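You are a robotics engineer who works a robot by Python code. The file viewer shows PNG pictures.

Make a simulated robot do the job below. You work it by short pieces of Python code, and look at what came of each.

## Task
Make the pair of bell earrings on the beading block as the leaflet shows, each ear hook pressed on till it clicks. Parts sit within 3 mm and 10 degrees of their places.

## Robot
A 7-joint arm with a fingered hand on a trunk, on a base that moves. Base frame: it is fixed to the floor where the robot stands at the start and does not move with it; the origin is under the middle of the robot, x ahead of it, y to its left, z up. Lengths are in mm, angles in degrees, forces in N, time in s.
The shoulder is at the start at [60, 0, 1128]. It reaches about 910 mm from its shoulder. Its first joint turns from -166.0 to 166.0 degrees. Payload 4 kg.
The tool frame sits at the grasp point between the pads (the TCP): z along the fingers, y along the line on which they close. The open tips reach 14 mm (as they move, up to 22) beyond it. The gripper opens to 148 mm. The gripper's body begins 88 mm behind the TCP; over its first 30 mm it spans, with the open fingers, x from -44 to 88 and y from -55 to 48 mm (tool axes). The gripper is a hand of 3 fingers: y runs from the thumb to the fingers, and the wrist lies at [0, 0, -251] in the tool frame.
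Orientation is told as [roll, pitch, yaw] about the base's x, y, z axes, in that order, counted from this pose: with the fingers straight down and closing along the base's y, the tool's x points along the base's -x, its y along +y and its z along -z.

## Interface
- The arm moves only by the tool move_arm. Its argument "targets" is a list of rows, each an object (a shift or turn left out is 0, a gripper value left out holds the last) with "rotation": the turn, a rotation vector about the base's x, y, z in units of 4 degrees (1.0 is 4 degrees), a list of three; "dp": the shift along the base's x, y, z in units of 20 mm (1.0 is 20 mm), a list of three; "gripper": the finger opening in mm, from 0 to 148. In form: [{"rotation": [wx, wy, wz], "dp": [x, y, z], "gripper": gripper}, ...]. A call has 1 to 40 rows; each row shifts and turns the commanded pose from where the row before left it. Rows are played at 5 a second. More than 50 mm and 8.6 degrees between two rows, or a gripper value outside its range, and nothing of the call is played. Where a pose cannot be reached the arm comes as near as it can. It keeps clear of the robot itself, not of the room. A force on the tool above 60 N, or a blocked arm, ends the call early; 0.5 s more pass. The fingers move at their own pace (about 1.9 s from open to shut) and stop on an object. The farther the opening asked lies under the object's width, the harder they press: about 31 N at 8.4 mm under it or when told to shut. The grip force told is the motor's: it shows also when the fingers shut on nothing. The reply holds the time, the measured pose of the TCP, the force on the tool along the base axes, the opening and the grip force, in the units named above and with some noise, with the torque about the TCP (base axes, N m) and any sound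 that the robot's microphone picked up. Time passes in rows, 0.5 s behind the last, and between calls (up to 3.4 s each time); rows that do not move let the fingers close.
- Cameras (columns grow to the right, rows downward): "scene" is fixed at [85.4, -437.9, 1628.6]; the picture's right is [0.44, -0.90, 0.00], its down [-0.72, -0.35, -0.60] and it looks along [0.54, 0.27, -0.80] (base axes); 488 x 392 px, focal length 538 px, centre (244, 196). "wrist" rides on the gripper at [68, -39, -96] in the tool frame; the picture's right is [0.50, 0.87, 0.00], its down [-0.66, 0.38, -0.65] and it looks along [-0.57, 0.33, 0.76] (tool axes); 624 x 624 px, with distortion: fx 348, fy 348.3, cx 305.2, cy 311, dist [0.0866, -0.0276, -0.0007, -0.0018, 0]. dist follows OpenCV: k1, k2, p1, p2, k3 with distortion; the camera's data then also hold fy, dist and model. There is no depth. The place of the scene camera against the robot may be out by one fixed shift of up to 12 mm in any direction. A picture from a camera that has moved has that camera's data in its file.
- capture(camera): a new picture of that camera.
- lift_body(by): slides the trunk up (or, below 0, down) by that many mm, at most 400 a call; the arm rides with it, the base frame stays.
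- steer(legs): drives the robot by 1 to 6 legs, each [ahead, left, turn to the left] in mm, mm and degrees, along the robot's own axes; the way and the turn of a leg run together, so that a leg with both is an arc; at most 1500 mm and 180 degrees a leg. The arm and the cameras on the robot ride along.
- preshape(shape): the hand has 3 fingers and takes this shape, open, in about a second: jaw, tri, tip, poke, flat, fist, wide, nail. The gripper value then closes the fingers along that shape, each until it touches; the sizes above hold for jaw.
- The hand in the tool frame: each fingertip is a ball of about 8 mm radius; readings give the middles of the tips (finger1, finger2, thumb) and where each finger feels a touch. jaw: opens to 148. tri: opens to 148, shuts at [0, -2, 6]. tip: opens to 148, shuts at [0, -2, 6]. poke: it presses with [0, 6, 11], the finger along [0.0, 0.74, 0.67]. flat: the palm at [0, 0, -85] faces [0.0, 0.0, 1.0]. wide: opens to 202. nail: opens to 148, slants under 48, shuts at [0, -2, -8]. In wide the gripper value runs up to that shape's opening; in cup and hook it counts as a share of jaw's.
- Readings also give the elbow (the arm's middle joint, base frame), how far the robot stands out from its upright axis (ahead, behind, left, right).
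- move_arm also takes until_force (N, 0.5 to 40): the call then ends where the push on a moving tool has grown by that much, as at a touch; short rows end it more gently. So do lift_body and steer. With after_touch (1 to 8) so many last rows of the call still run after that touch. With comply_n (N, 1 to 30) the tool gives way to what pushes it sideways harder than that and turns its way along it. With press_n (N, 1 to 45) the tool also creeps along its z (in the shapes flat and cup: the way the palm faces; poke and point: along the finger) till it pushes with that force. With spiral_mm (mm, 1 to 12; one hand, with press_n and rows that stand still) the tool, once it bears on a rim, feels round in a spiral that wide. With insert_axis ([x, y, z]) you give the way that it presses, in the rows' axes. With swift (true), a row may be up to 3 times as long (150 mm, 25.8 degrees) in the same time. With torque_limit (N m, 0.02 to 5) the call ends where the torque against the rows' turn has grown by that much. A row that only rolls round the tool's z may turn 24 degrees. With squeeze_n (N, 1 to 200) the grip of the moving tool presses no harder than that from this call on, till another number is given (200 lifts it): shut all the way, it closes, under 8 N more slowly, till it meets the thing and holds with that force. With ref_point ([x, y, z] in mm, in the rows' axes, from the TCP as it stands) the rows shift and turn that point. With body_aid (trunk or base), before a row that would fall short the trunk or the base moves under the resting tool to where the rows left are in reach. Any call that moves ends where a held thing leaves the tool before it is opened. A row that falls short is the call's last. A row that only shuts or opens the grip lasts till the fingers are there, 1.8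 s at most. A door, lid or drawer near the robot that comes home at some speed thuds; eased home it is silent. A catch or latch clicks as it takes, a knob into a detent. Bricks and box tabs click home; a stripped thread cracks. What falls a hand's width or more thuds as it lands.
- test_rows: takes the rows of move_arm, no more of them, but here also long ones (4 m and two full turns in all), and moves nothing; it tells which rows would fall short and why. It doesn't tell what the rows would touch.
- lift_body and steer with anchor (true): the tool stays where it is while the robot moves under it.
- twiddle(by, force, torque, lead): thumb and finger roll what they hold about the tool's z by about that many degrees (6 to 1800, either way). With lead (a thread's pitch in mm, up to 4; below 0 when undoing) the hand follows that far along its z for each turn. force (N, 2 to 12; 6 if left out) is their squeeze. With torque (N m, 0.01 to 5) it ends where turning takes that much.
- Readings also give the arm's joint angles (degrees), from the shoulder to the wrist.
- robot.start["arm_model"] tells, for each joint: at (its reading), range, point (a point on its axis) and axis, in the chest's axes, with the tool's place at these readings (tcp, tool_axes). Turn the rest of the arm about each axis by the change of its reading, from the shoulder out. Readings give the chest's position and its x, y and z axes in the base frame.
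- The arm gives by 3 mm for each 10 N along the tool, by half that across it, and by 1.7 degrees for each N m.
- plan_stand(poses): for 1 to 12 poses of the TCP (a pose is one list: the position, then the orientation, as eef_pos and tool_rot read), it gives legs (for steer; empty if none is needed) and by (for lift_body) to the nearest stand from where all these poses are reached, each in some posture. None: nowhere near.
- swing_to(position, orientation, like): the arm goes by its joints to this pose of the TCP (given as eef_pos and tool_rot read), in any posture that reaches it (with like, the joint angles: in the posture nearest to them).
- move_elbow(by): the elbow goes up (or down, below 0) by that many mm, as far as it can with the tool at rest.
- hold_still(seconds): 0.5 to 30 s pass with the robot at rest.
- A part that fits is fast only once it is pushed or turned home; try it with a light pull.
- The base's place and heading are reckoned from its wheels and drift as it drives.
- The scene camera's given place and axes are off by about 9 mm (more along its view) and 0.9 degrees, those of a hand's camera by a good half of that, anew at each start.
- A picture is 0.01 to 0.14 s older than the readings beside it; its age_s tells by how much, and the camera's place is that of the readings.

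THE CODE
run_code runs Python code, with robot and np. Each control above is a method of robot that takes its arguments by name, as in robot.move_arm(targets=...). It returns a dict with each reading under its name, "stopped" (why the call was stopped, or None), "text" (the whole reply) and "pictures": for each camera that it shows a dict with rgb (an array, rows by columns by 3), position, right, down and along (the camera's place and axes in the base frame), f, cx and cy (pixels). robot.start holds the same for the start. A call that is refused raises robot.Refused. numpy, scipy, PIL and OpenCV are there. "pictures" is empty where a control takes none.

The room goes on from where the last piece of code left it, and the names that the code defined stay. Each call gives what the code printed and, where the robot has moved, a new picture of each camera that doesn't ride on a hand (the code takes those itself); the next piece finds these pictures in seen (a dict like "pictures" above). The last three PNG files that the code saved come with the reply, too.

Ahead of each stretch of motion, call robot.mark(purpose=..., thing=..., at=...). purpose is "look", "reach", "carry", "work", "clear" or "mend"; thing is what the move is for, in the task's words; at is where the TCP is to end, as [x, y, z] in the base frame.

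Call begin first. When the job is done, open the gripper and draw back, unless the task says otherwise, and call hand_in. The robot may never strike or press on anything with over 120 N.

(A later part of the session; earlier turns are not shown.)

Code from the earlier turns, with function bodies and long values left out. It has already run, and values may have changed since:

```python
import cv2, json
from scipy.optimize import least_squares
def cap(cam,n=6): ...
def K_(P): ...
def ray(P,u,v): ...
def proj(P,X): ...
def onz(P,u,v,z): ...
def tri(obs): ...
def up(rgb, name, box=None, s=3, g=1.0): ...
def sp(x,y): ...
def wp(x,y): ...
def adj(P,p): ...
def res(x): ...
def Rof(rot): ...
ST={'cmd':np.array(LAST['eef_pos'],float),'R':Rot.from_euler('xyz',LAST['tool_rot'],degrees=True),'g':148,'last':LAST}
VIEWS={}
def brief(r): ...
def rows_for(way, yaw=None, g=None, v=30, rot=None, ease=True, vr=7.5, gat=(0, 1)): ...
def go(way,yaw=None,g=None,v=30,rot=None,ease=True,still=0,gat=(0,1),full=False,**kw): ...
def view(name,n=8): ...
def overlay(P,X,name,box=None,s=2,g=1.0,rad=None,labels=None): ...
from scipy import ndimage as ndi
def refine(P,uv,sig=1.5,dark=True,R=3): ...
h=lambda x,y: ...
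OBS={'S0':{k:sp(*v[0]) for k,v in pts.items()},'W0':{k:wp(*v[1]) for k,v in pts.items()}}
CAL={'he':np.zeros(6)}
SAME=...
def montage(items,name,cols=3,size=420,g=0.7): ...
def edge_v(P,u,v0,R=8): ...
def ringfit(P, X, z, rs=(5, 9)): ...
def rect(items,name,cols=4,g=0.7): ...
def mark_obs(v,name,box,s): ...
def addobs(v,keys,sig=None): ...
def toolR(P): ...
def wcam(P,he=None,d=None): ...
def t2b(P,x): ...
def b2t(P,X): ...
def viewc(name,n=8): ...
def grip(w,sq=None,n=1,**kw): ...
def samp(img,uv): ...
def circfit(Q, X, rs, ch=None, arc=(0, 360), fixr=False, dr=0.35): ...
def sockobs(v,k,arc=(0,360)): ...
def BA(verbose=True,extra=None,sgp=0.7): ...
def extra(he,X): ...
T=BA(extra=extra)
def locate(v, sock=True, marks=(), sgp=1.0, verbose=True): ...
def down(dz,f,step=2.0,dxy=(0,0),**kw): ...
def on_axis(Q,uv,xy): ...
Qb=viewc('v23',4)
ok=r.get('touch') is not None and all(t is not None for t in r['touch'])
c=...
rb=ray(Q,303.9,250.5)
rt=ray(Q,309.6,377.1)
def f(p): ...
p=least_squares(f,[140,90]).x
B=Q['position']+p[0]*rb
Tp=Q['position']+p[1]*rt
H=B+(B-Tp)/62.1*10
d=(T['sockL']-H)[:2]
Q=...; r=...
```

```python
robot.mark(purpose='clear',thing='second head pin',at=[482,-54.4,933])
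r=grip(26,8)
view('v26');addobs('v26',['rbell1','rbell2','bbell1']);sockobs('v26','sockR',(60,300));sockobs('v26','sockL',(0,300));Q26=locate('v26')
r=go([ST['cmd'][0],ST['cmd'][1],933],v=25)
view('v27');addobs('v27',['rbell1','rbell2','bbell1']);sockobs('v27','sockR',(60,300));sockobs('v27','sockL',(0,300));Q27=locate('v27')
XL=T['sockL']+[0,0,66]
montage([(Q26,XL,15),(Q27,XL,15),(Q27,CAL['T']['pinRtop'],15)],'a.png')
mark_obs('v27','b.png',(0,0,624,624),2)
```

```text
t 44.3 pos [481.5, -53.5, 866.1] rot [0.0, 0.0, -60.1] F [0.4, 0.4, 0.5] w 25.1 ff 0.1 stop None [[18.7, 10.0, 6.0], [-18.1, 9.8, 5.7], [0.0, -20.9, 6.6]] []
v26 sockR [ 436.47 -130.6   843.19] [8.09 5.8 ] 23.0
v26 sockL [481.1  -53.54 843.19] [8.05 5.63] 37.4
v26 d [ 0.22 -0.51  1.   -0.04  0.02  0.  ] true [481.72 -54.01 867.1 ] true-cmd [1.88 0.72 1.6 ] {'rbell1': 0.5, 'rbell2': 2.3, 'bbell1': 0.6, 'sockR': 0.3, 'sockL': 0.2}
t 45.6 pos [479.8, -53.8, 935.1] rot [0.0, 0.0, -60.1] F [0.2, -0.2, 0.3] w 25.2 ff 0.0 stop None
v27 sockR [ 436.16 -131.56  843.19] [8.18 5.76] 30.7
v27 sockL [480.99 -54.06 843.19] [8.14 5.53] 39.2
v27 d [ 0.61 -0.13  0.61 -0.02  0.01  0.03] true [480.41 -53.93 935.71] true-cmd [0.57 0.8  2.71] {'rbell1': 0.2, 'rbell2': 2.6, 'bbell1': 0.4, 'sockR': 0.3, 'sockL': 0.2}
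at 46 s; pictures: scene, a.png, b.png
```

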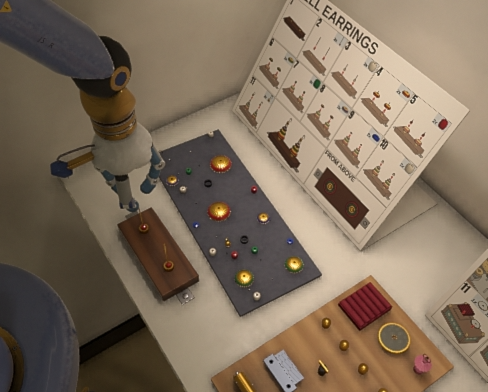

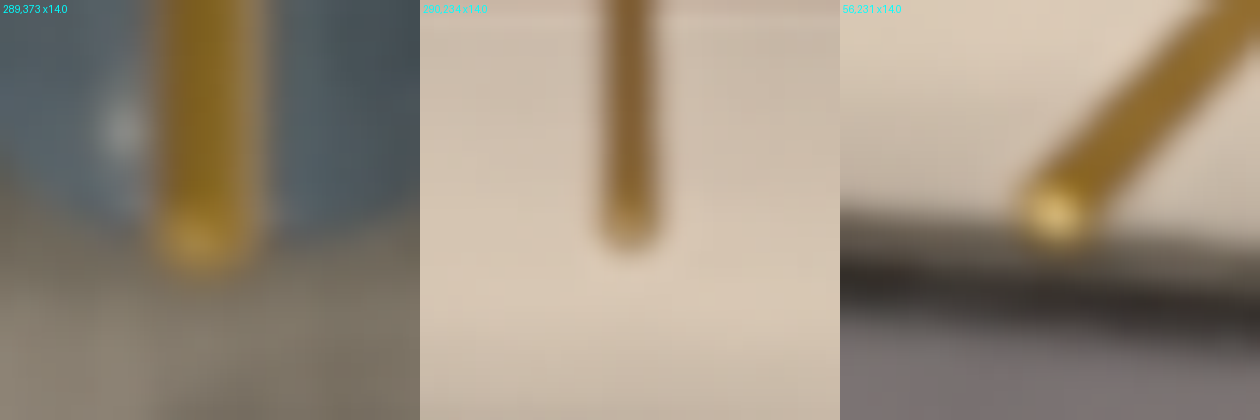

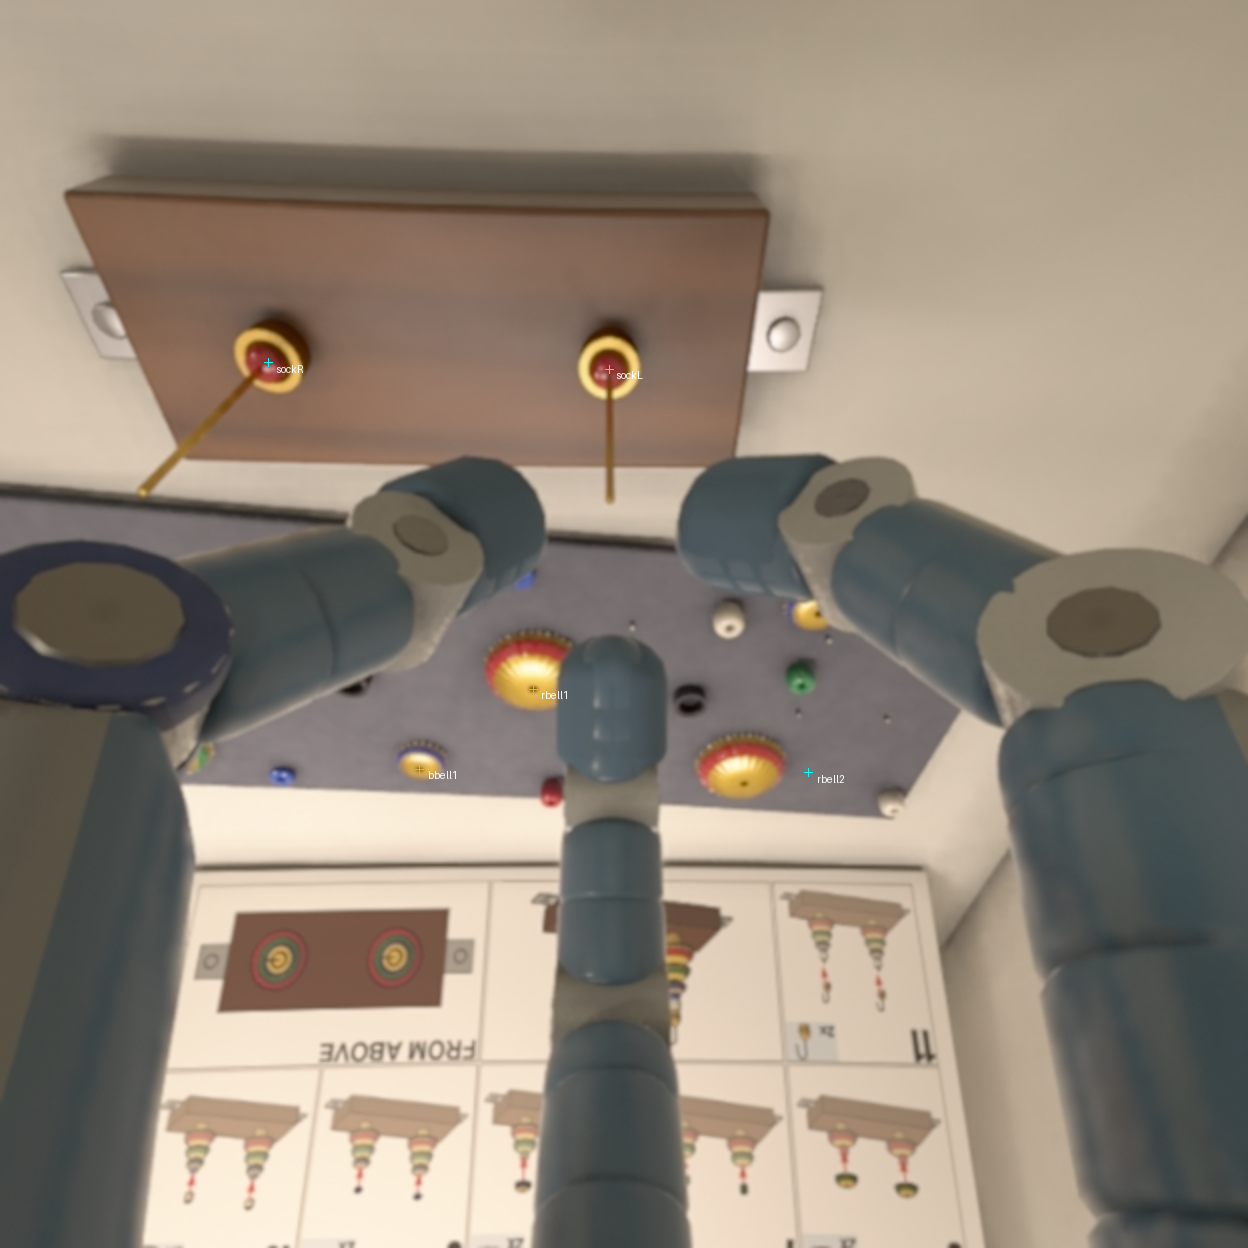

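```python
S=cap('scene',16)
up(S['rgb'],'a.png',(110,120,330,325),6,0.8)
for v in list(OBS):
    if v not in('S0','W0'): OBS[v].pop('rbell2',None)
OBS['v24'].pop('bbell2',None)
OBS['v26']['pinLtop']=(303.3,389.6);OBS['v27']['pinLtop']=(304.5,249.8);OBS['v27']['pinRtop']=(71.1,245.8)
OBS['v27']['rbell2b']=refine(Q27,h(744,783),1.5);OBS['v24']['rbell2b']=refine(VIEWS['v24'],h(761,884),1.5)
OBS['v16']['rbell2']=(426.56,320.31)
OBS['v27']['blkNR']=h(66,194);OBS['v27']['blkNL']=h(769,212);OBS['v24']['blkNL']=h(810,258)
addobs('v23',['rbell1','bbell2']);OBS['v23']['rbell2b']=refine(VIEWS['v23'],(195+425/2.545,200+349/2.545),2.5)
OBS['v27']['pearl4']=refine(Q27,h(897,806),1.2,True,2)
for v in ('v9','v10','v11','v12','v19','v25'): OBS.pop(v,None)
SAME+= [('rbell1','rbell2b'),('pinLtop','pinRtop')]
OBS['v15'].pop('pin2top',None)
T=BA(extra=extra)
for k in T:print(k,T[k])
```

```text
cost 47.0216698553854 he [-6.46  2.33  0.74 -0.38 -0.13 -0.3 ] sd [1.26 0.84 3.37 0.08 0.09 0.16]
S0 [ 0.07 -3.57  2.73 -0.21 -0.3  -0.12] rms 0.28 {}
W0 [-0.28 -0.63 -0.3   0.    0.03 -0.05] rms 0.42 {'pearl4': 1.3, 'pin2top': 1.1}
v1 [-0.45  0.86 -0.06  0.01  0.   -0.01] rms 0.27 {}
v2 [ 0.44 -0.1  -0.61 -0.02  0.01  0.01] rms 0.15 {}
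v3 [-0.69 -1.5  -0.31 -0.01  0.   -0.03] rms 0.17 {}
v4 [ 1.17 -0.59  0.32 -0.01  0.01 -0.03] rms 0.22 {}
v8 [-0.17  1.14 -0.43  0.    0.01  0.01] rms 0.18 {}
v5 [-1.13 -0.06  0.42  0.01 -0.03  0.04] rms 0.55 {}
v13 [-0.46  0.44 -1.11  0.01 -0.    0.02] rms 0.09 {}
v14 [ 0.06 -1.03  0.22 -0.02 -0.02 -0.01] rms 0.11 {}
v15 [-0.52  0.21  1.46  0.    0.01  0.  ] rms 0.12 {}
v16 [-0.01  0.71 -0.12  0.01 -0.01 -0.02] rms 0.12 {}
v24 [ 0.31 -0.66  0.45  0.   -0.01 -0.01] rms 0.19 {}
v26 [ 0.42 -0.33  0.69 -0.01 -0.02  0.01] rms 0.15 {}
v27 [ 0.91  0.04  0.31 -0.01  0.01  0.02] rms 0.16 {}
v23 [ 0.25  0.53 -0.95  0.   -0.   -0.  ] rms 0.10 {}
bbell1 [ 607.72 -228.47  827.83]
bbell2 [609.22 -34.88 827.87]
blkFL [532.88 -36.92 831.79]
blkFR [ 447.56 -183.19  831.79]
blkNL [473.2   -3.71 831.78]
blkNR [ 388.71 -149.09  831.79]
blue1 [ 583.85 -292.44  823.89]
blue1c [ 582.75 -291.96  823.69]
blue2 [ 540.27 -126.12  823.89]
blue2c [ 539.03 -126.6   823.7 ]
gbell1 [ 481.64 -251.5   829.94]
gbell2 [ 543.43 -317.02  829.94]
green1c [ 537.69 -244.61  825.97]
green2c [642.49 -52.51 825.97]
hook1 [ 526.89 -197.34  828.59]
hook2 [642.15  13.62 828.6 ]
matFL [774.92 -47.38 816.32]
matFR [ 549.58 -365.62  816.31]
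matNL [645.05  43.19 816.31]
matNR [ 420.12 -274.97  816.32]
pearl1 [ 459.65 -285.71  829.92]
pearl2 [ 501.19 -180.98  829.97]
pearl3 [597.13 -66.38 829.92]
pearl4 [747.64 -44.34 829.9 ]
pin1ball [ 550.33 -217.89  829.03]
pin1top [ 550.83 -218.05  894.94]
pin2ball [ 632.82 -100.51  829.02]
pin2top [ 632.87 -100.85  894.95]
pinLtop [483.   -54.86 909.11]
pinRtop [ 437.44 -132.56  909.12]
rbell1 [ 584.65 -149.15  833.21]
rbell2 [689.94 -69.33 833.24]
rbell2b [687.91 -99.26 833.21]
red1c [ 512.53 -217.99  827.57]
red2c [ 656.76 -186.36  827.57]
screw [ 411.08 -177.5   815.8 ]
sockL [483.   -54.78 842.46]
sockR [ 437.63 -132.51  842.5 ]
at 46 s; pictures: a.png
```

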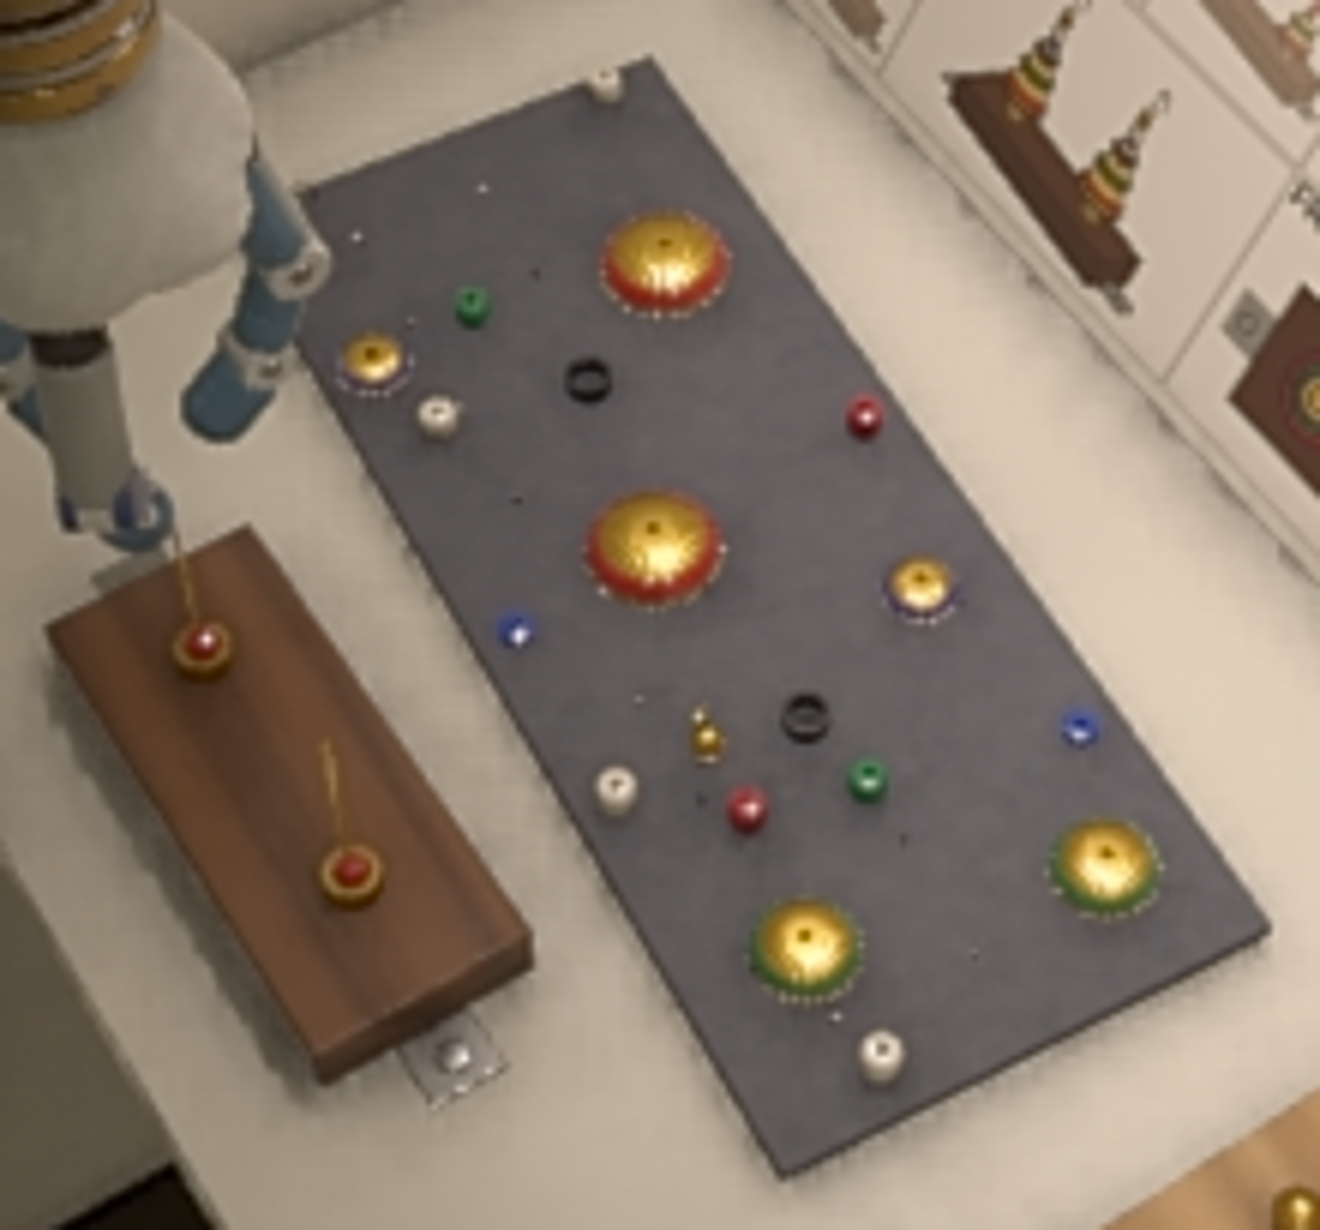

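```python
C=CAL['C']
EDG={'far':[T['blkFR'].copy(),T['blkFL'].copy()],'left':[T['blkFL'].copy(),T['blkNL'].copy()],'near':[T['blkNL'].copy(),T['blkNR'].copy()],'right':[T['blkNR'].copy(),T['blkFR'].copy()]}
BC=np.mean([T[k] for k in('blkFR','blkFL','blkNL','blkNR')],0)
def edgepts(Q,R=7):
    img=ndi.gaussian_filter(Q['rgb'],(0.5,0.5,0));lum=img.mean(2);out=[]
    for k,(A,B) in EDG.items():
        n=int(np.linalg.norm(B-A)/2.5);ts=np.linspace(0.04,0.96,n);d=(B-A)/np.linalg.norm(B-A)
        for t in ts:
            X=A+t*(B-A)
            if np.dot(X-Q['position'],Q['along'])<30: continue
            p,p2,pc=proj(Q,[X,X+d,X+(BC-X)*0.02])
            if not(14<p[0]<610 and 14<p[1]<610): continue
            tg=(p2-p)/np.linalg.norm(p2-p);nr=np.array([-tg[1],tg[0]])
            if nr@(pc-p)>0:nr=-nr
            s=np.arange(-R-4,R+4.01,0.25);prof=np.mean([samp(lum,p+tg*o+s[:,None]*nr) for o in(-1.5,0,1.5)],0)
            g=np.gradient(prof)*(-1 if k=='near' else 1);g[:16]=0;g[-16:]=0;i=np.argmax(g)
            if g[i]<(0.8 if k=='near' else 2.5):continue
            ci=np.array([samp(img[...,c],np.array([p+nr*(s[i]-4)]))[0] for c in range(3)]);co=np.array([samp(img[...,c],np.array([p+nr*(s[i]+(2 if k=='near' else 4))]))[0] for c in range(3)])
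            if not(1.15<ci[0]/ci[1]<1.9 and 1.05<ci[1]/ci[2]<1.7): continue
            if k!='near' and not(co.mean()>1.35*ci.mean() and co[0]>=co[2]*0.98 and co[0]/co[1]<1.2):continue
            if k=='near' and not(co[0]>co[2]*1.2):continue
            w=np.clip(g[max(0,i-8):i+9]-0.5*g[i],0,None);s0=np.sum(w*s[max(0,i-8):i+9])/w.sum()
            out.append((k,p+nr*s0))
    return out
def edgeres(Q,E,EDG):
    r=[]
    for k in EDG:
        uv=np.array([p for kk,p in E if kk==k])
        if len(uv)==0: continue
        xy=cv2.undistortPoints(uv[:,None,:],K_(Q),np.array(Q['dist']))[:,0]
        D=np.outer(xy[:,0],Q['right'])+np.outer(xy[:,1],Q['down'])+Q['along']
        n=np.cross(EDG[k][0]-Q['position'],EDG[k][1]-Q['position']);n/=np.hypot(n@Q['right'],n@Q['down'])
        r.append(D@n*348)
    return np.concatenate(r) if r else np.zeros(0)
vs=['v1','v8','v13','v14','v24','v26','v27'];EP={v:edgepts(C[v]) for v in vs}
print({v:{k:sum(1 for a,_ in EP[v] if a==k) for k in EDG} for v in vs})
E0={k:[a.copy() for a in v] for k,v in EDG.items()}
def mk(p):
    E={}
    for i,(k,(A,B)) in enumerate(E0.items()):
        d=(B-A)/np.linalg.norm(B-A);n=np.array([d[1],-d[0],0]);E[k]=[A+n*p[3*i]+[0,0,p[3*i+2]],B+n*p[3*i+1]+[0,0,p[3*i+2]]]
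    return E
o=least_squares(lambda p:np.concatenate([edgeres(C[v],EP[v],mk(p))/0.3 for v in vs]+[p/1.5]),np.zeros(12),loss='cauchy');print(o.x.reshape(4,3));EDG=mk(o.x)
def locate_blk(v,marks=(),verbose=True,sgp=1.2):
    P=VIEWS[v];d=np.zeros(6)
    for it in range(2):
        Q=wcam(P,None,d);E=edgepts(Q,7 if it==0 else 3)
        ks=[k for k in marks if k in OBS.get(v,{})]
        def f(d):
            Q=wcam(P,None,d);r=[edgeres(Q,E,EDG)/0.6,d/np.array([sgp]*3+[.06]*3)]
            if ks:r.append(((proj(Q,[CAL['T'][k] for k in ks])-np.array([OBS[v][k] for k in ks]))/0.3).ravel())
            return np.concatenate(r)
        o=least_squares(f,d,loss='soft_l1');d=o.x
    Q=wcam(P,None,d);rr=edgeres(Q,E,EDG);sd=np.sqrt(np.diag(np.linalg.inv(o.jac.T@o.jac)))[:3]
    if verbose:print(v,'blk true',Q['eef'],'d',d,'sd',sd,'n',{k:sum(1 for a,_ in E if a==k) for k in EDG},'med %.2f'%np.median(np.abs(rr)))
    return Q
for v in vs+['v9','v10','v25']:
    Qb=locate_blk(v);print('   vs BA',Qb['eef']-C[v]['eef'] if v in C else '')
```

```text
{'v1': {'far': 67, 'left': 12, 'near': 0, 'right': 17}, 'v8': {'far': 27, 'left': 15, 'near': 54, 'right': 26}, 'v13': {'far': 32, 'left': 3, 'near': 49, 'right': 12}, 'v14': {'far': 34, 'left': 21, 'near': 65, 'right': 25}, 'v24': {'far': 35, 'left': 21, 'near': 55, 'right': 8}, 'v26': {'far': 25, 'left': 10, 'near': 48, 'right': 0}, 'v27': {'far': 47, 'left': 23, 'near': 67, 'right': 24}}
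[[ 0.54  0.66  0.6 ]
 [-1.02  0.31  1.02]
 [-0.79 -0.41  1.79]
 [ 0.63  1.03  0.47]]
v1 blk true [ 456.58 -188.68 1008.32] d [-0.12  1.22 -0.88  0.01  0.   -0.04] sd [0.22 0.22 0.34] n {'far': 67, 'left': 12, 'near': 0, 'right': 17} med 0.09
   vs BA [ 0.33  0.36 -0.82]
v8 blk true [ 435.42 -131.27  893.32] d [-0.18  1.13 -0.48  0.    0.01  0.  ] sd [0.07 0.11 0.13] n {'far': 26, 'left': 15, 'near': 54, 'right': 26} med 0.09
   vs BA [-0.01 -0.01 -0.05]
v13 blk true [ 437.72 -131.19  862.52] d [-0.58  0.41 -0.98  0.01  0.    0.  ] sd [0.06 0.09 0.12] n {'far': 32, 'left': 3, 'near': 47, 'right': 12} med 0.07
   vs BA [-0.12 -0.03  0.13]
v14 blk true [ 437.17 -131.13  933.35] d [ 0.07 -1.03  0.25 -0.01 -0.01 -0.03] sd [0.11 0.14 0.14] n {'far': 34, 'left': 21, 'near': 61, 'right': 25} med 0.08
   vs BA [ 0.01 -0.    0.03]
v24 blk true [483.47 -53.89 884.56] d [ 0.37 -0.59  0.36 -0.01  0.04  0.09] sd [0.1  0.09 0.15] n {'far': 35, 'left': 19, 'near': 55, 'right': 7} med 0.17
   vs BA [ 0.06  0.07 -0.09]
v26 blk true [482.13 -53.83 866.54] d [ 0.63 -0.33  0.44 -0.01  0.01  0.11] sd [0.11 0.09 0.19] n {'far': 25, 'left': 10, 'near': 47, 'right': 0} med 0.11
   vs BA [ 0.21  0.   -0.25]
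v27 blk true [480.68 -53.85 935.32] d [ 0.88 -0.05  0.22  0.01 -0.01  0.1 ] sd [0.13 0.13 0.14] n {'far': 47, 'left': 24, 'near': 67, 'right': 25} med 0.15
   vs BA [-0.03 -0.09 -0.09]
v9 blk true [ 437.24 -130.94  883.04] d [-0.66  0.36 -0.16 -0.   -0.   -0.04] sd [0.06 0.1  0.13] n {'far': 26, 'left': 13, 'near': 55, 'right': 26} med 0.05
   vs BA 
v10 blk true [ 437.32 -131.06  866.9 ] d [ 0.52 -0.26  1.3   0.   -0.01 -0.03] sd [0.05 0.09 0.13] n {'far': 9, 'left': 10, 'near': 53, 'right': 23} med 0.06
   vs BA 
v25 blk true [482.14 -53.75 866.17] d [ 0.64 -0.15  0.17 -0.02  0.01  0.21] sd [0.16 0.11 0.38] n {'far': 6, 'left': 15, 'near': 42, 'right': 0} med 0.17
   vs BA
at 46 s; pictures: none, as the robot has not moved
```

```python
MAT=816.3
def sync(Q): 
    ST['cmd']=Q['eef'].copy()
sync(locate_blk('v27',verbose=False));OFF=np.zeros(3)
robot.mark(purpose='reach',thing='pearl bead',at=[597,-66.4,831])
r=go([[545,-61,932],[590,-66,890],[597.1,-66.4,856]],yaw=-30,g=24,v=32)
Q=viewc('p1a');print(Q['eef'],ST['cmd'])
overlay(Q,[T['pearl3'],T['bbell2'],T['rbell1'],T['rbell2b']],'a.png',None,2,0.8)
```

```text
t 47.4 pos [598.3, -66.2, 857.0] rot [-0.3, 0.0, -29.8] F [0.1, 0.5, 0.1] w 23.8 ff 0.1 stop None
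[598.3 -66.2 857. ] [597.1 -66.4 856. ]
at 47 s; pictures: scene, a.png
```

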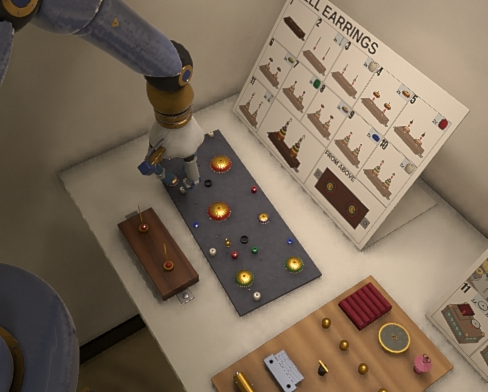

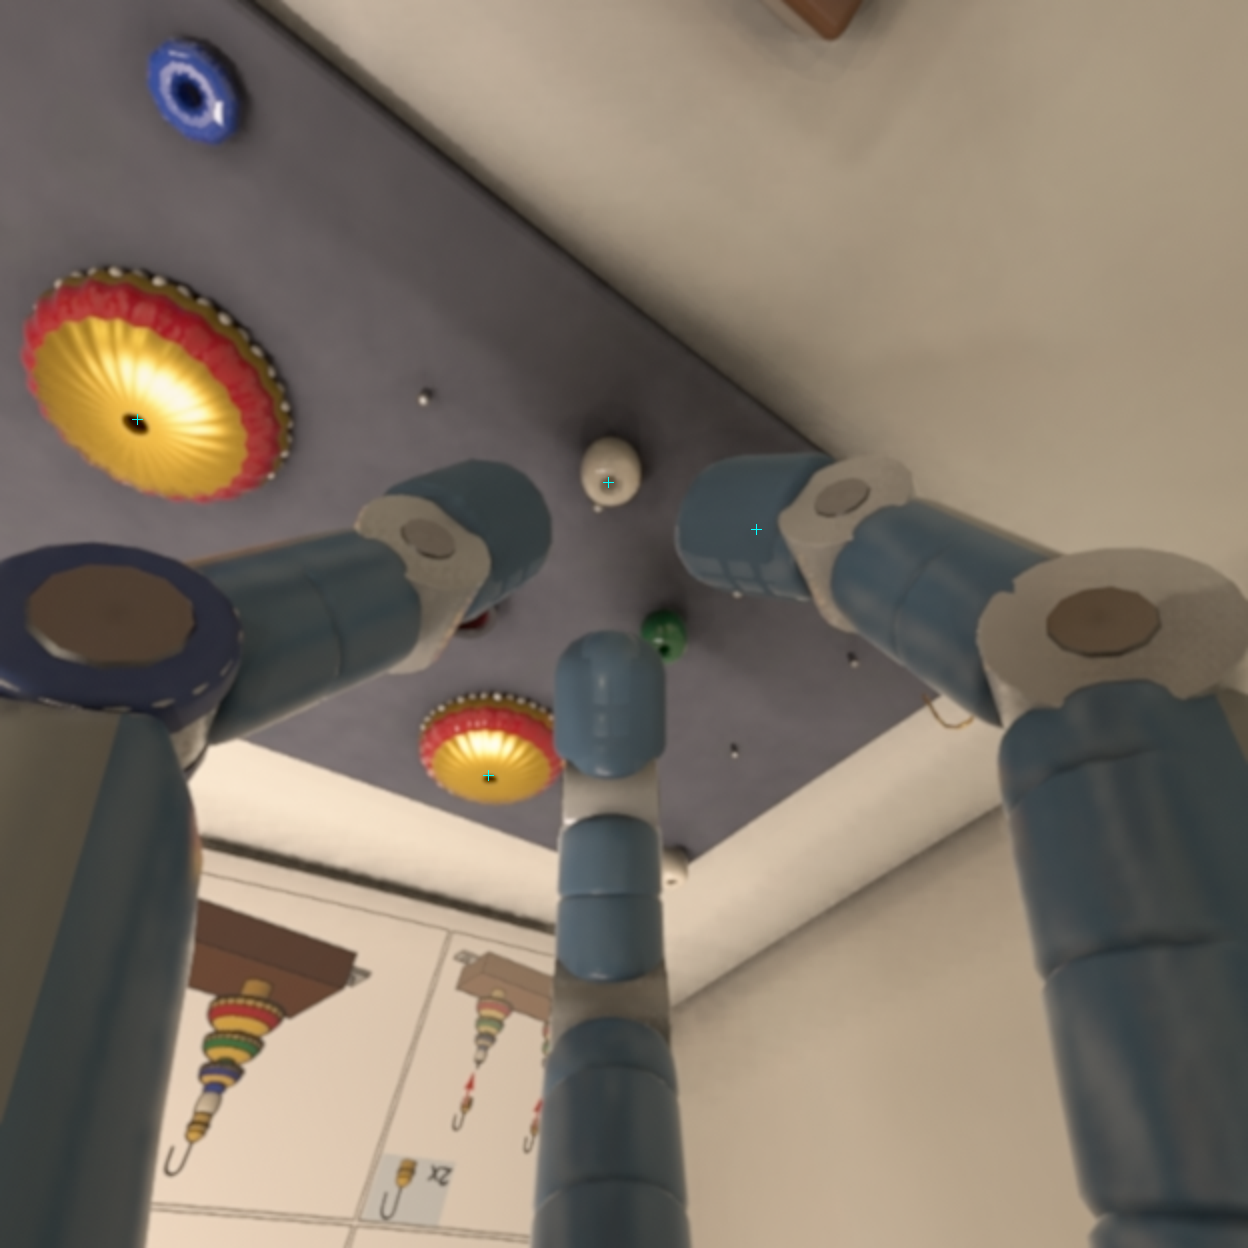

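```python
addobs('p1a',['rbell1','rbell2b','pearl3']);Q=locate('p1a');sync(Q)
X=onz(Q,*OBS['p1a']['pearl3'],829.9);print(X)
r=go([X[0],X[1],836],v=12)
r=down(10,2.0,1.25)
view('p1b');addobs('p1b',['rbell1','rbell2b','pearl3']);Q=locate('p1b');print(b2t(Q,X))
montage([(Q,(305,290),70)],'a.png',cols=1,size=840)
```

```text
p1a d [-0.   -0.17 -0.9   0.02 -0.   -0.15] true [598.3  -66.37 856.1 ] true-cmd [1.2  0.03 0.1 ] {'rbell1': 0.3, 'rbell2b': 0.3, 'pearl3': 0.5}
[596.93 -66.41 829.9 ]
t 48.4 pos [596.1, -66.4, 836.7] rot [-0.3, -0.1, -29.9] F [0.3, -0.2, 0.2] w 23.8 ff 0.1 stop None
t 50.4 pos [597.5, -65.7, 824.9] rot [-0.3, -0.1, -29.9] F [1.5, 0.0, 0.0] w 23.8 ff 0.0 stop None
['fingertips: [[18.7, 10.0, 6.0], [-16.9, 9.6, 6.2], [0.9, -19.7, 5.3]]']
p1b d [-0.6  -0.42  1.01 -0.    0.02 -0.03] true [596.9  -66.12 825.91] true-cmd [-0.03  0.29 -0.09] {'rbell1': 0.1, 'rbell2b': 0.4, 'pearl3': 0.3}
[-0.17 -0.25 -3.99]
at 50 s; pictures: scene, a.png
```

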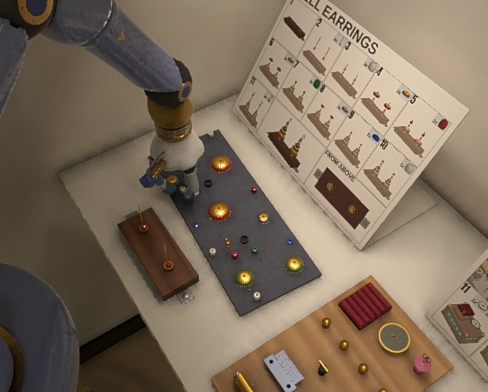

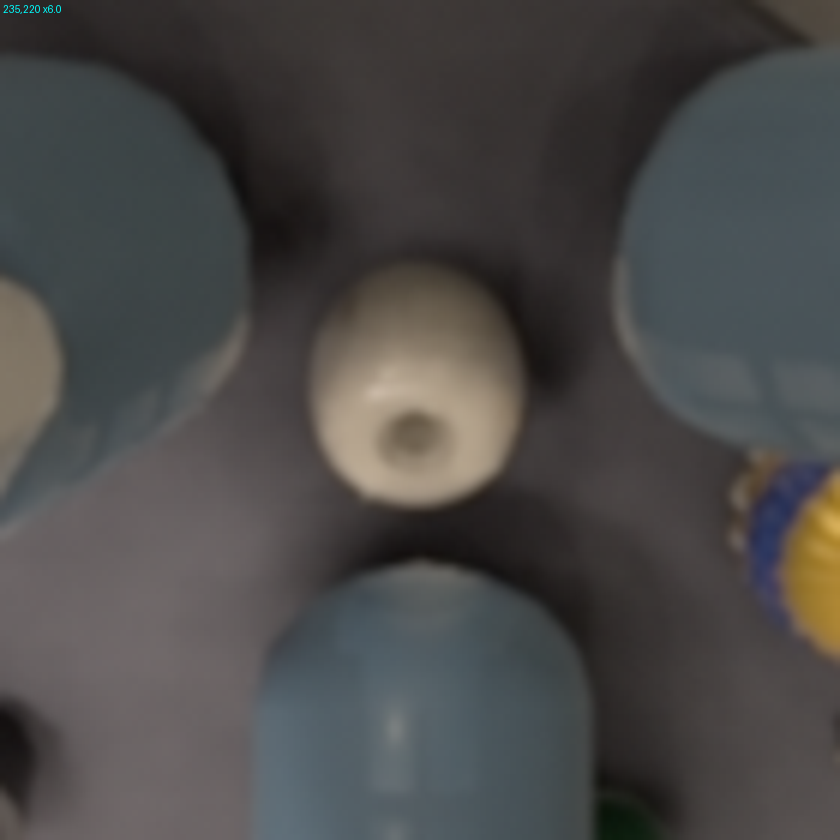

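```python
r=down(6,2.0,1.0)
view('p1c');addobs('p1c',['rbell1','rbell2b','pearl3']);Q=locate('p1c');print(b2t(Q,X))
montage([(Q,(305,290),70)],'a.png',cols=1,size=840)
```

```text
t 51.9 pos [595.9, -67.2, 824.2] rot [-0.3, -0.1, -29.9] F [-0.5, -0.1, 0.8] w 24.0 ff 0.1 stop stopped in row 5: the force on the tool changed by as 
['fingertips: [[17.4, 10.2, 6.1], [-16.9, 9.6, 6.2], [0.9, -19.7, 5.3]]', 'touch: [-, [-14.1, 12.8, 14.6], [1.3, -21.7, 15.1]]']
p1c d [ 0.33  1.   -0.76 -0.02  0.04 -0.01] true [596.23 -66.2  823.44] true-cmd [-0.7   0.21 -0.76] {'rbell1': 0.3, 'rbell2b': 0.7, 'pearl3': 0.3}
[-0.72  0.13 -6.46]
at 52 s; pictures: scene, a.png
```

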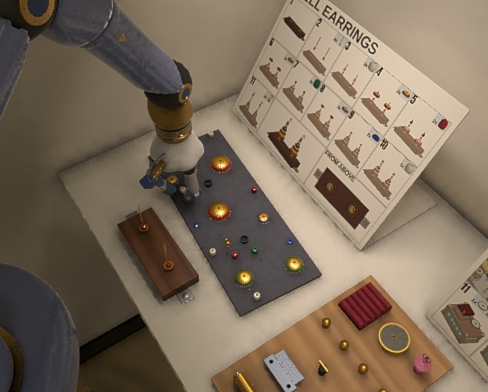

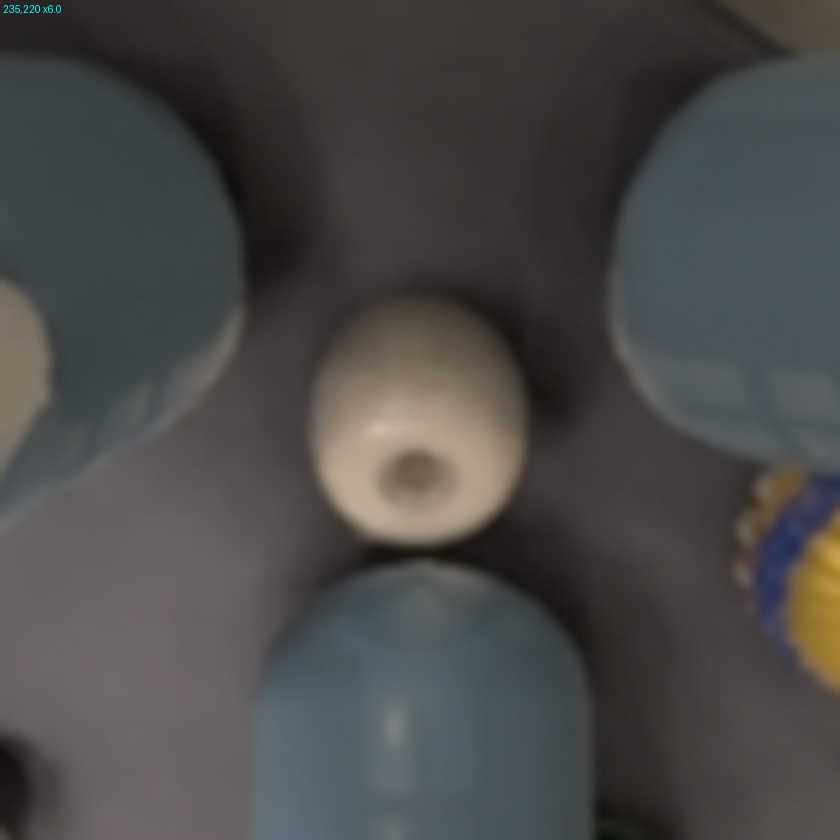

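```python
DZ=7.4
CAL['he']=CAL['he']+[0,0,DZ,0,0,0]
for k in CAL['T']: CAL['T'][k]=CAL['T'][k]-[0,0,DZ]
T=CAL['T'];EDG={k:[a-[0,0,DZ] for a in v] for k,v in EDG.items()};BC=BC-[0,0,DZ];MAT-=DZ
SC=adj(CAL['C']['S0'],np.array([0,0,-DZ,0,0,0]))
Q=locate('p1c');sync(Q)
r=grip(0,5,2)
Qa=viewc('p1d')
robot.mark(purpose='carry',thing='pearl bead',at=[483,-54.9,856])
r=go(ST['cmd']+[0,0,24],v=10);print(r['fingertips'],r.get('touch'))
Qb=viewc('p1e')
montage([(Q,(305,295),40),(Qa,(305,295),40),(Qb,(305,295),40)],'a.png',cols=3,size=560)
overlay(Qb,[t2b(Qb,t) for t in Qb['tips']],'b.png',(205,195,405,395),4,0.7,rad=8)
```

```text
p1c d [ 0.34  1.04 -0.76 -0.02  0.04 -0.01] true [596.24 -66.16 823.44] true-cmd [-0.69  0.25 -0.76] {'rbell1': 0.3, 'rbell2b': 0.7, 'pearl3': 0.3}
t 52.8 pos [597.0, -66.4, 823.4] rot [-0.1, -0.2, -29.9] F [-0.7, 0.2, 2.5] w 6.0 ff 3.5 stop None [[10.2, 5.8, 6.0], [-12.7, 6.9, 6.1], [0.5, -10.7, 5.8]] ['touch: [[6.3, 4.2, 11.5], [-9.3, 3.8, 11.0], [0.6, -7.9, 11.5]]']
t 54.0 pos [596.5, -65.9, 848.2] rot [-0.1, -0.2, -29.9] F [1.1, -0.8, -0.4] w 6.6 ff 5.1 stop None
[[10.2, 5.3, 5.8], [-10.8, 5.8, 6.7], [0.5, -10.7, 5.8]] [[4.8, 3.8, 6.9], [-6.0, 4.5, 7.3], [-0.7, -3.4, 7.5]]
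at 54 s; pictures: scene, a.png, b.png
```

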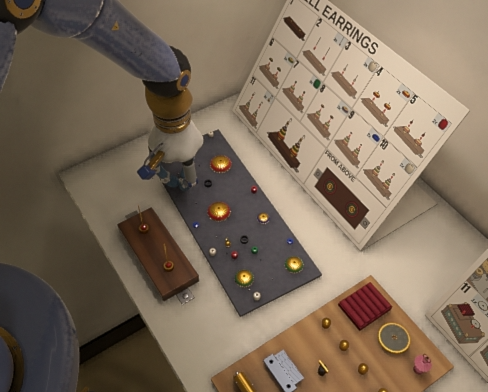

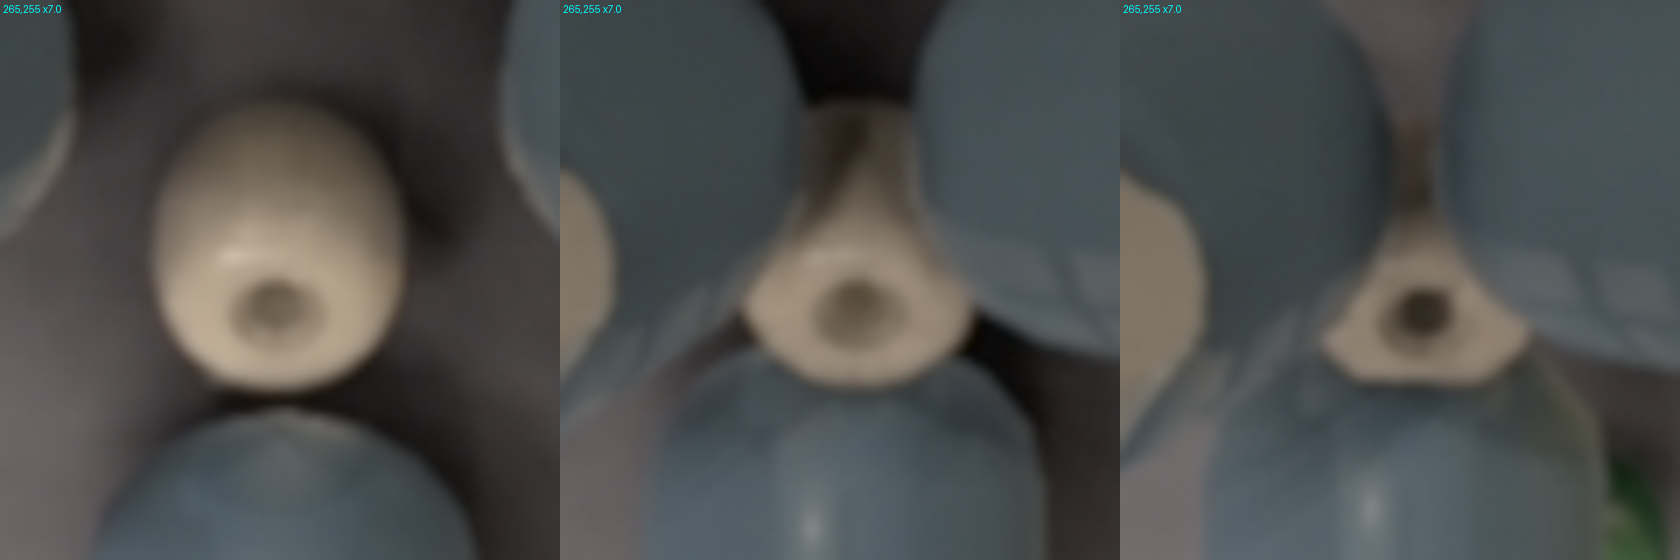

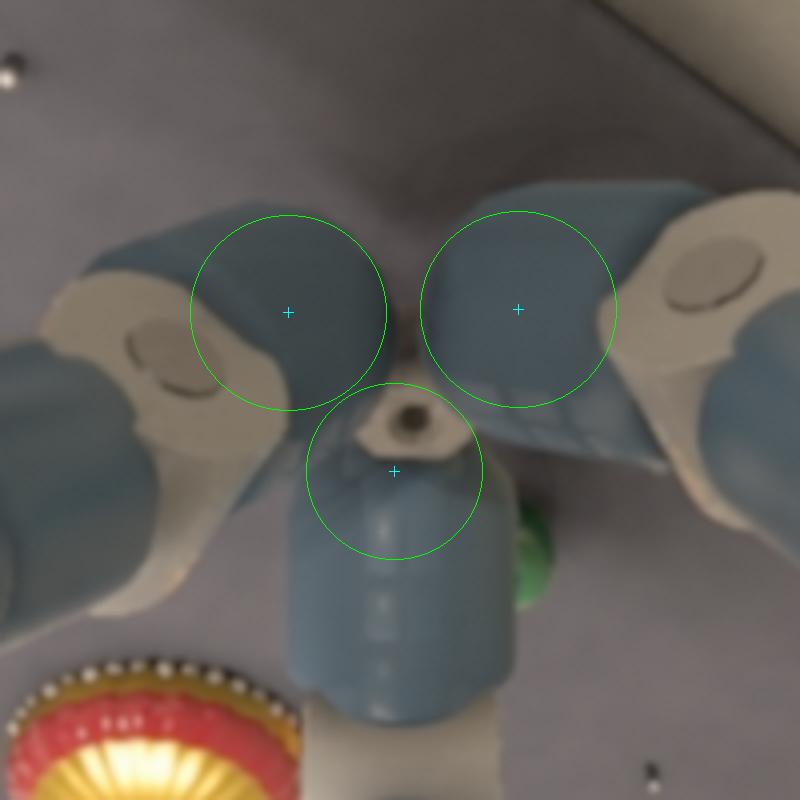

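```python
PIN={'L':T['pinLtop'].copy(),'R':T['pinRtop'].copy()};print(PIN)
r=go([[578,-64,900],[525,-59,926],[PIN['L'][0]-0.5,PIN['L'][1],923]],yaw=-60,v=32,still=1);print(r['fingertips'],r.get('touch'))
view('p1f');Q=locate_blk('p1f');print(b2t(Q,PIN['L']),proj(Q,PIN['L']))
montage([(Q,(305,280),45)],'a.png',cols=1,size=900)
```

```text
{'L': array([483.  , -54.86, 901.71]), 'R': array([ 437.44, -132.56,  901.72])}
t 55.9 pos [481.9, -55.8, 923.4] rot [0.2, -0.2, -59.9] F [-0.4, 0.2, 0.4] w 5.6 ff 4.8 stop None
[[8.2, 6.5, 6.3], [-12.4, 7.0, 7.3], [0.5, -9.0, 4.7]] [[3.0, 4.5, 7.0], [-5.7, 5.6, 7.8], [-1.1, -3.9, 6.6]]
p1f blk true [482.65 -55.04 922.82] d [ 0.75  0.76 -0.58  0.01  0.    0.13] sd [0.12 0.12 0.12] n {'far': 66, 'left': 25, 'near': 67, 'right': 23} med 0.10
[ 0.04  0.34 21.1 ] [[305.   262.16]]
at 56 s; pictures: scene, a.png
```

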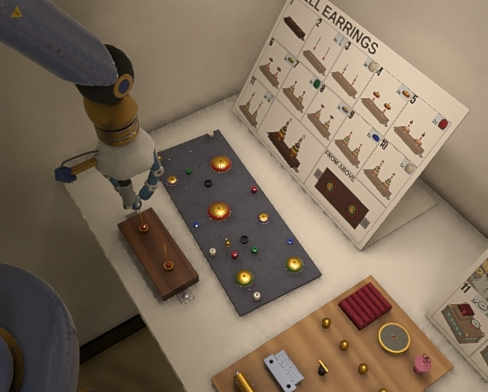

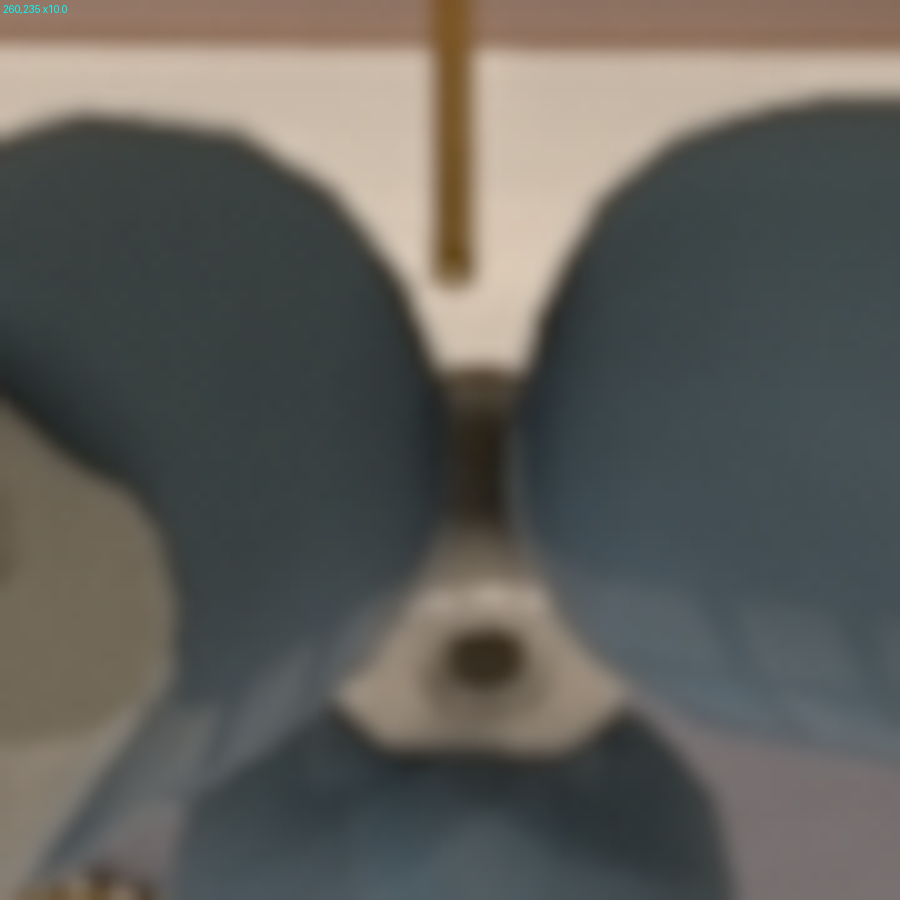

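```python
sync(Q)
B=onz(Q,308.1,301.7,Q['eef'][2]-0.94);print(b2t(Q,B));d=(PIN['L']-B)[:2];print(d)
r=go(ST['cmd']+[d[0],d[1],-4],v=6)
view('p1g');Q=locate_blk('p1g');print(b2t(Q,PIN['L']),proj(Q,PIN['L']),r['fingertips'])
montage([(Q,(305,280),45)],'a.png',cols=1,size=900)
```

```text
[-1.48  2.31  0.95]
[-2.39  0.29]
t 56.7 pos [479.5, -55.1, 919.0] rot [0.1, -0.1, -59.9] F [-0.1, -0.4, 0.5] w 5.6 ff 5.2 stop None
p1g blk true [480.66 -54.75 918.64] d [ 1.16  0.35 -0.36  0.    0.02  0.17] sd [0.12 0.12 0.13] n {'far': 48, 'left': 25, 'near': 67, 'right': 24} med 0.12
[-1.25  1.96 16.93] [[307.1  272.97]] [[8.2, 6.5, 6.3], [-12.4, 7.0, 7.3], [0.5, -9.0, 4.7]]
at 57 s; pictures: scene, a.png
```

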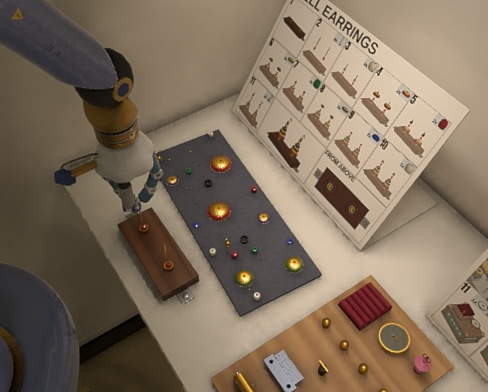

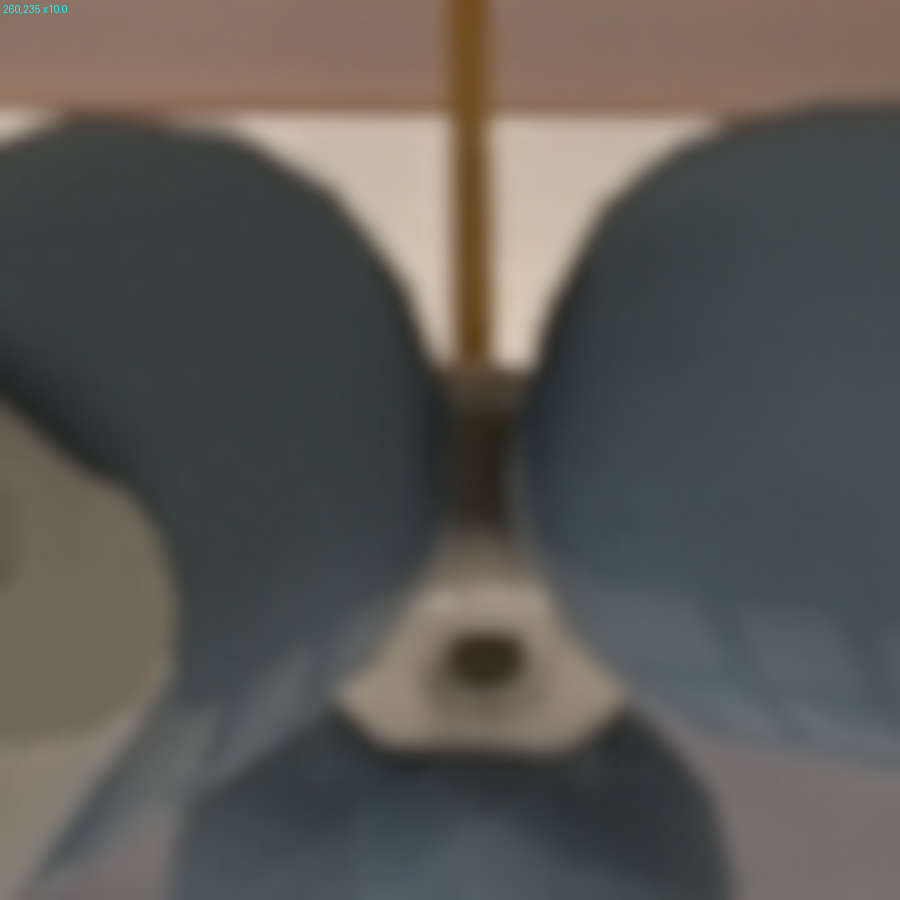

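```python
sync(Q);d=(PIN['L']-t2b(Q,[-1.48,2.31,0.95]))[:2]
def thread(d,dz,f=1.5,step=1.5):
    n=int(np.ceil(dz/step));c0=ST['cmd'].copy()
    rows=[{'dp':[d[0]/20*(i==0),d[1]/20*(i==0),-dz/n/20]} for i in range(n)]
    r=robot.move_arm(targets=rows,until_force=f);ST['last']=r
    ST['cmd']=c0+[d[0],d[1],-dz]
    if r['stopped']: ST['cmd'][2]=r['eef_pos'][2]
    print(brief(r)[:140],r['fingertips'],r.get('touch'),[l for l in r['text'].split('\n') if 'sound' in l.lower() or 'click' in l.lower() or 'hear' in l.lower()]);return r
r=thread(d,9)
view('p1h');Q=locate_blk('p1h');print(b2t(Q,PIN['L']),proj(Q,PIN['L']))
montage([(Q,(305,280),45),(Q,(305,250),90)],'a.png',cols=2,size=720)
```

```text
t 58.1 pos [479.8, -54.5, 910.0] rot [0.0, -0.1, -59.9] F [-0.2, 0.7, 0.9] w 6.3 ff 5.0 stop None [[8.2, 6.5, 6.3], [-10.9, 7.2, 5.4], [-0.6, -10.4, 5.4]] [[3.9, 3.7, 7.2], [-6.8, 4.9, 6.7], [-1.1, -4.5, 7.7]] []
p1h blk true [480.2  -54.97 909.74] d [ 0.4  -0.47 -0.26  0.    0.05  0.18] sd [0.14 0.11 0.13] n {'far': 38, 'left': 23, 'near': 67, 'right': 21} med 0.14
[-1.31  2.48  8.03] [[308.53 288.53]]
at 58 s; pictures: scene, a.png
```

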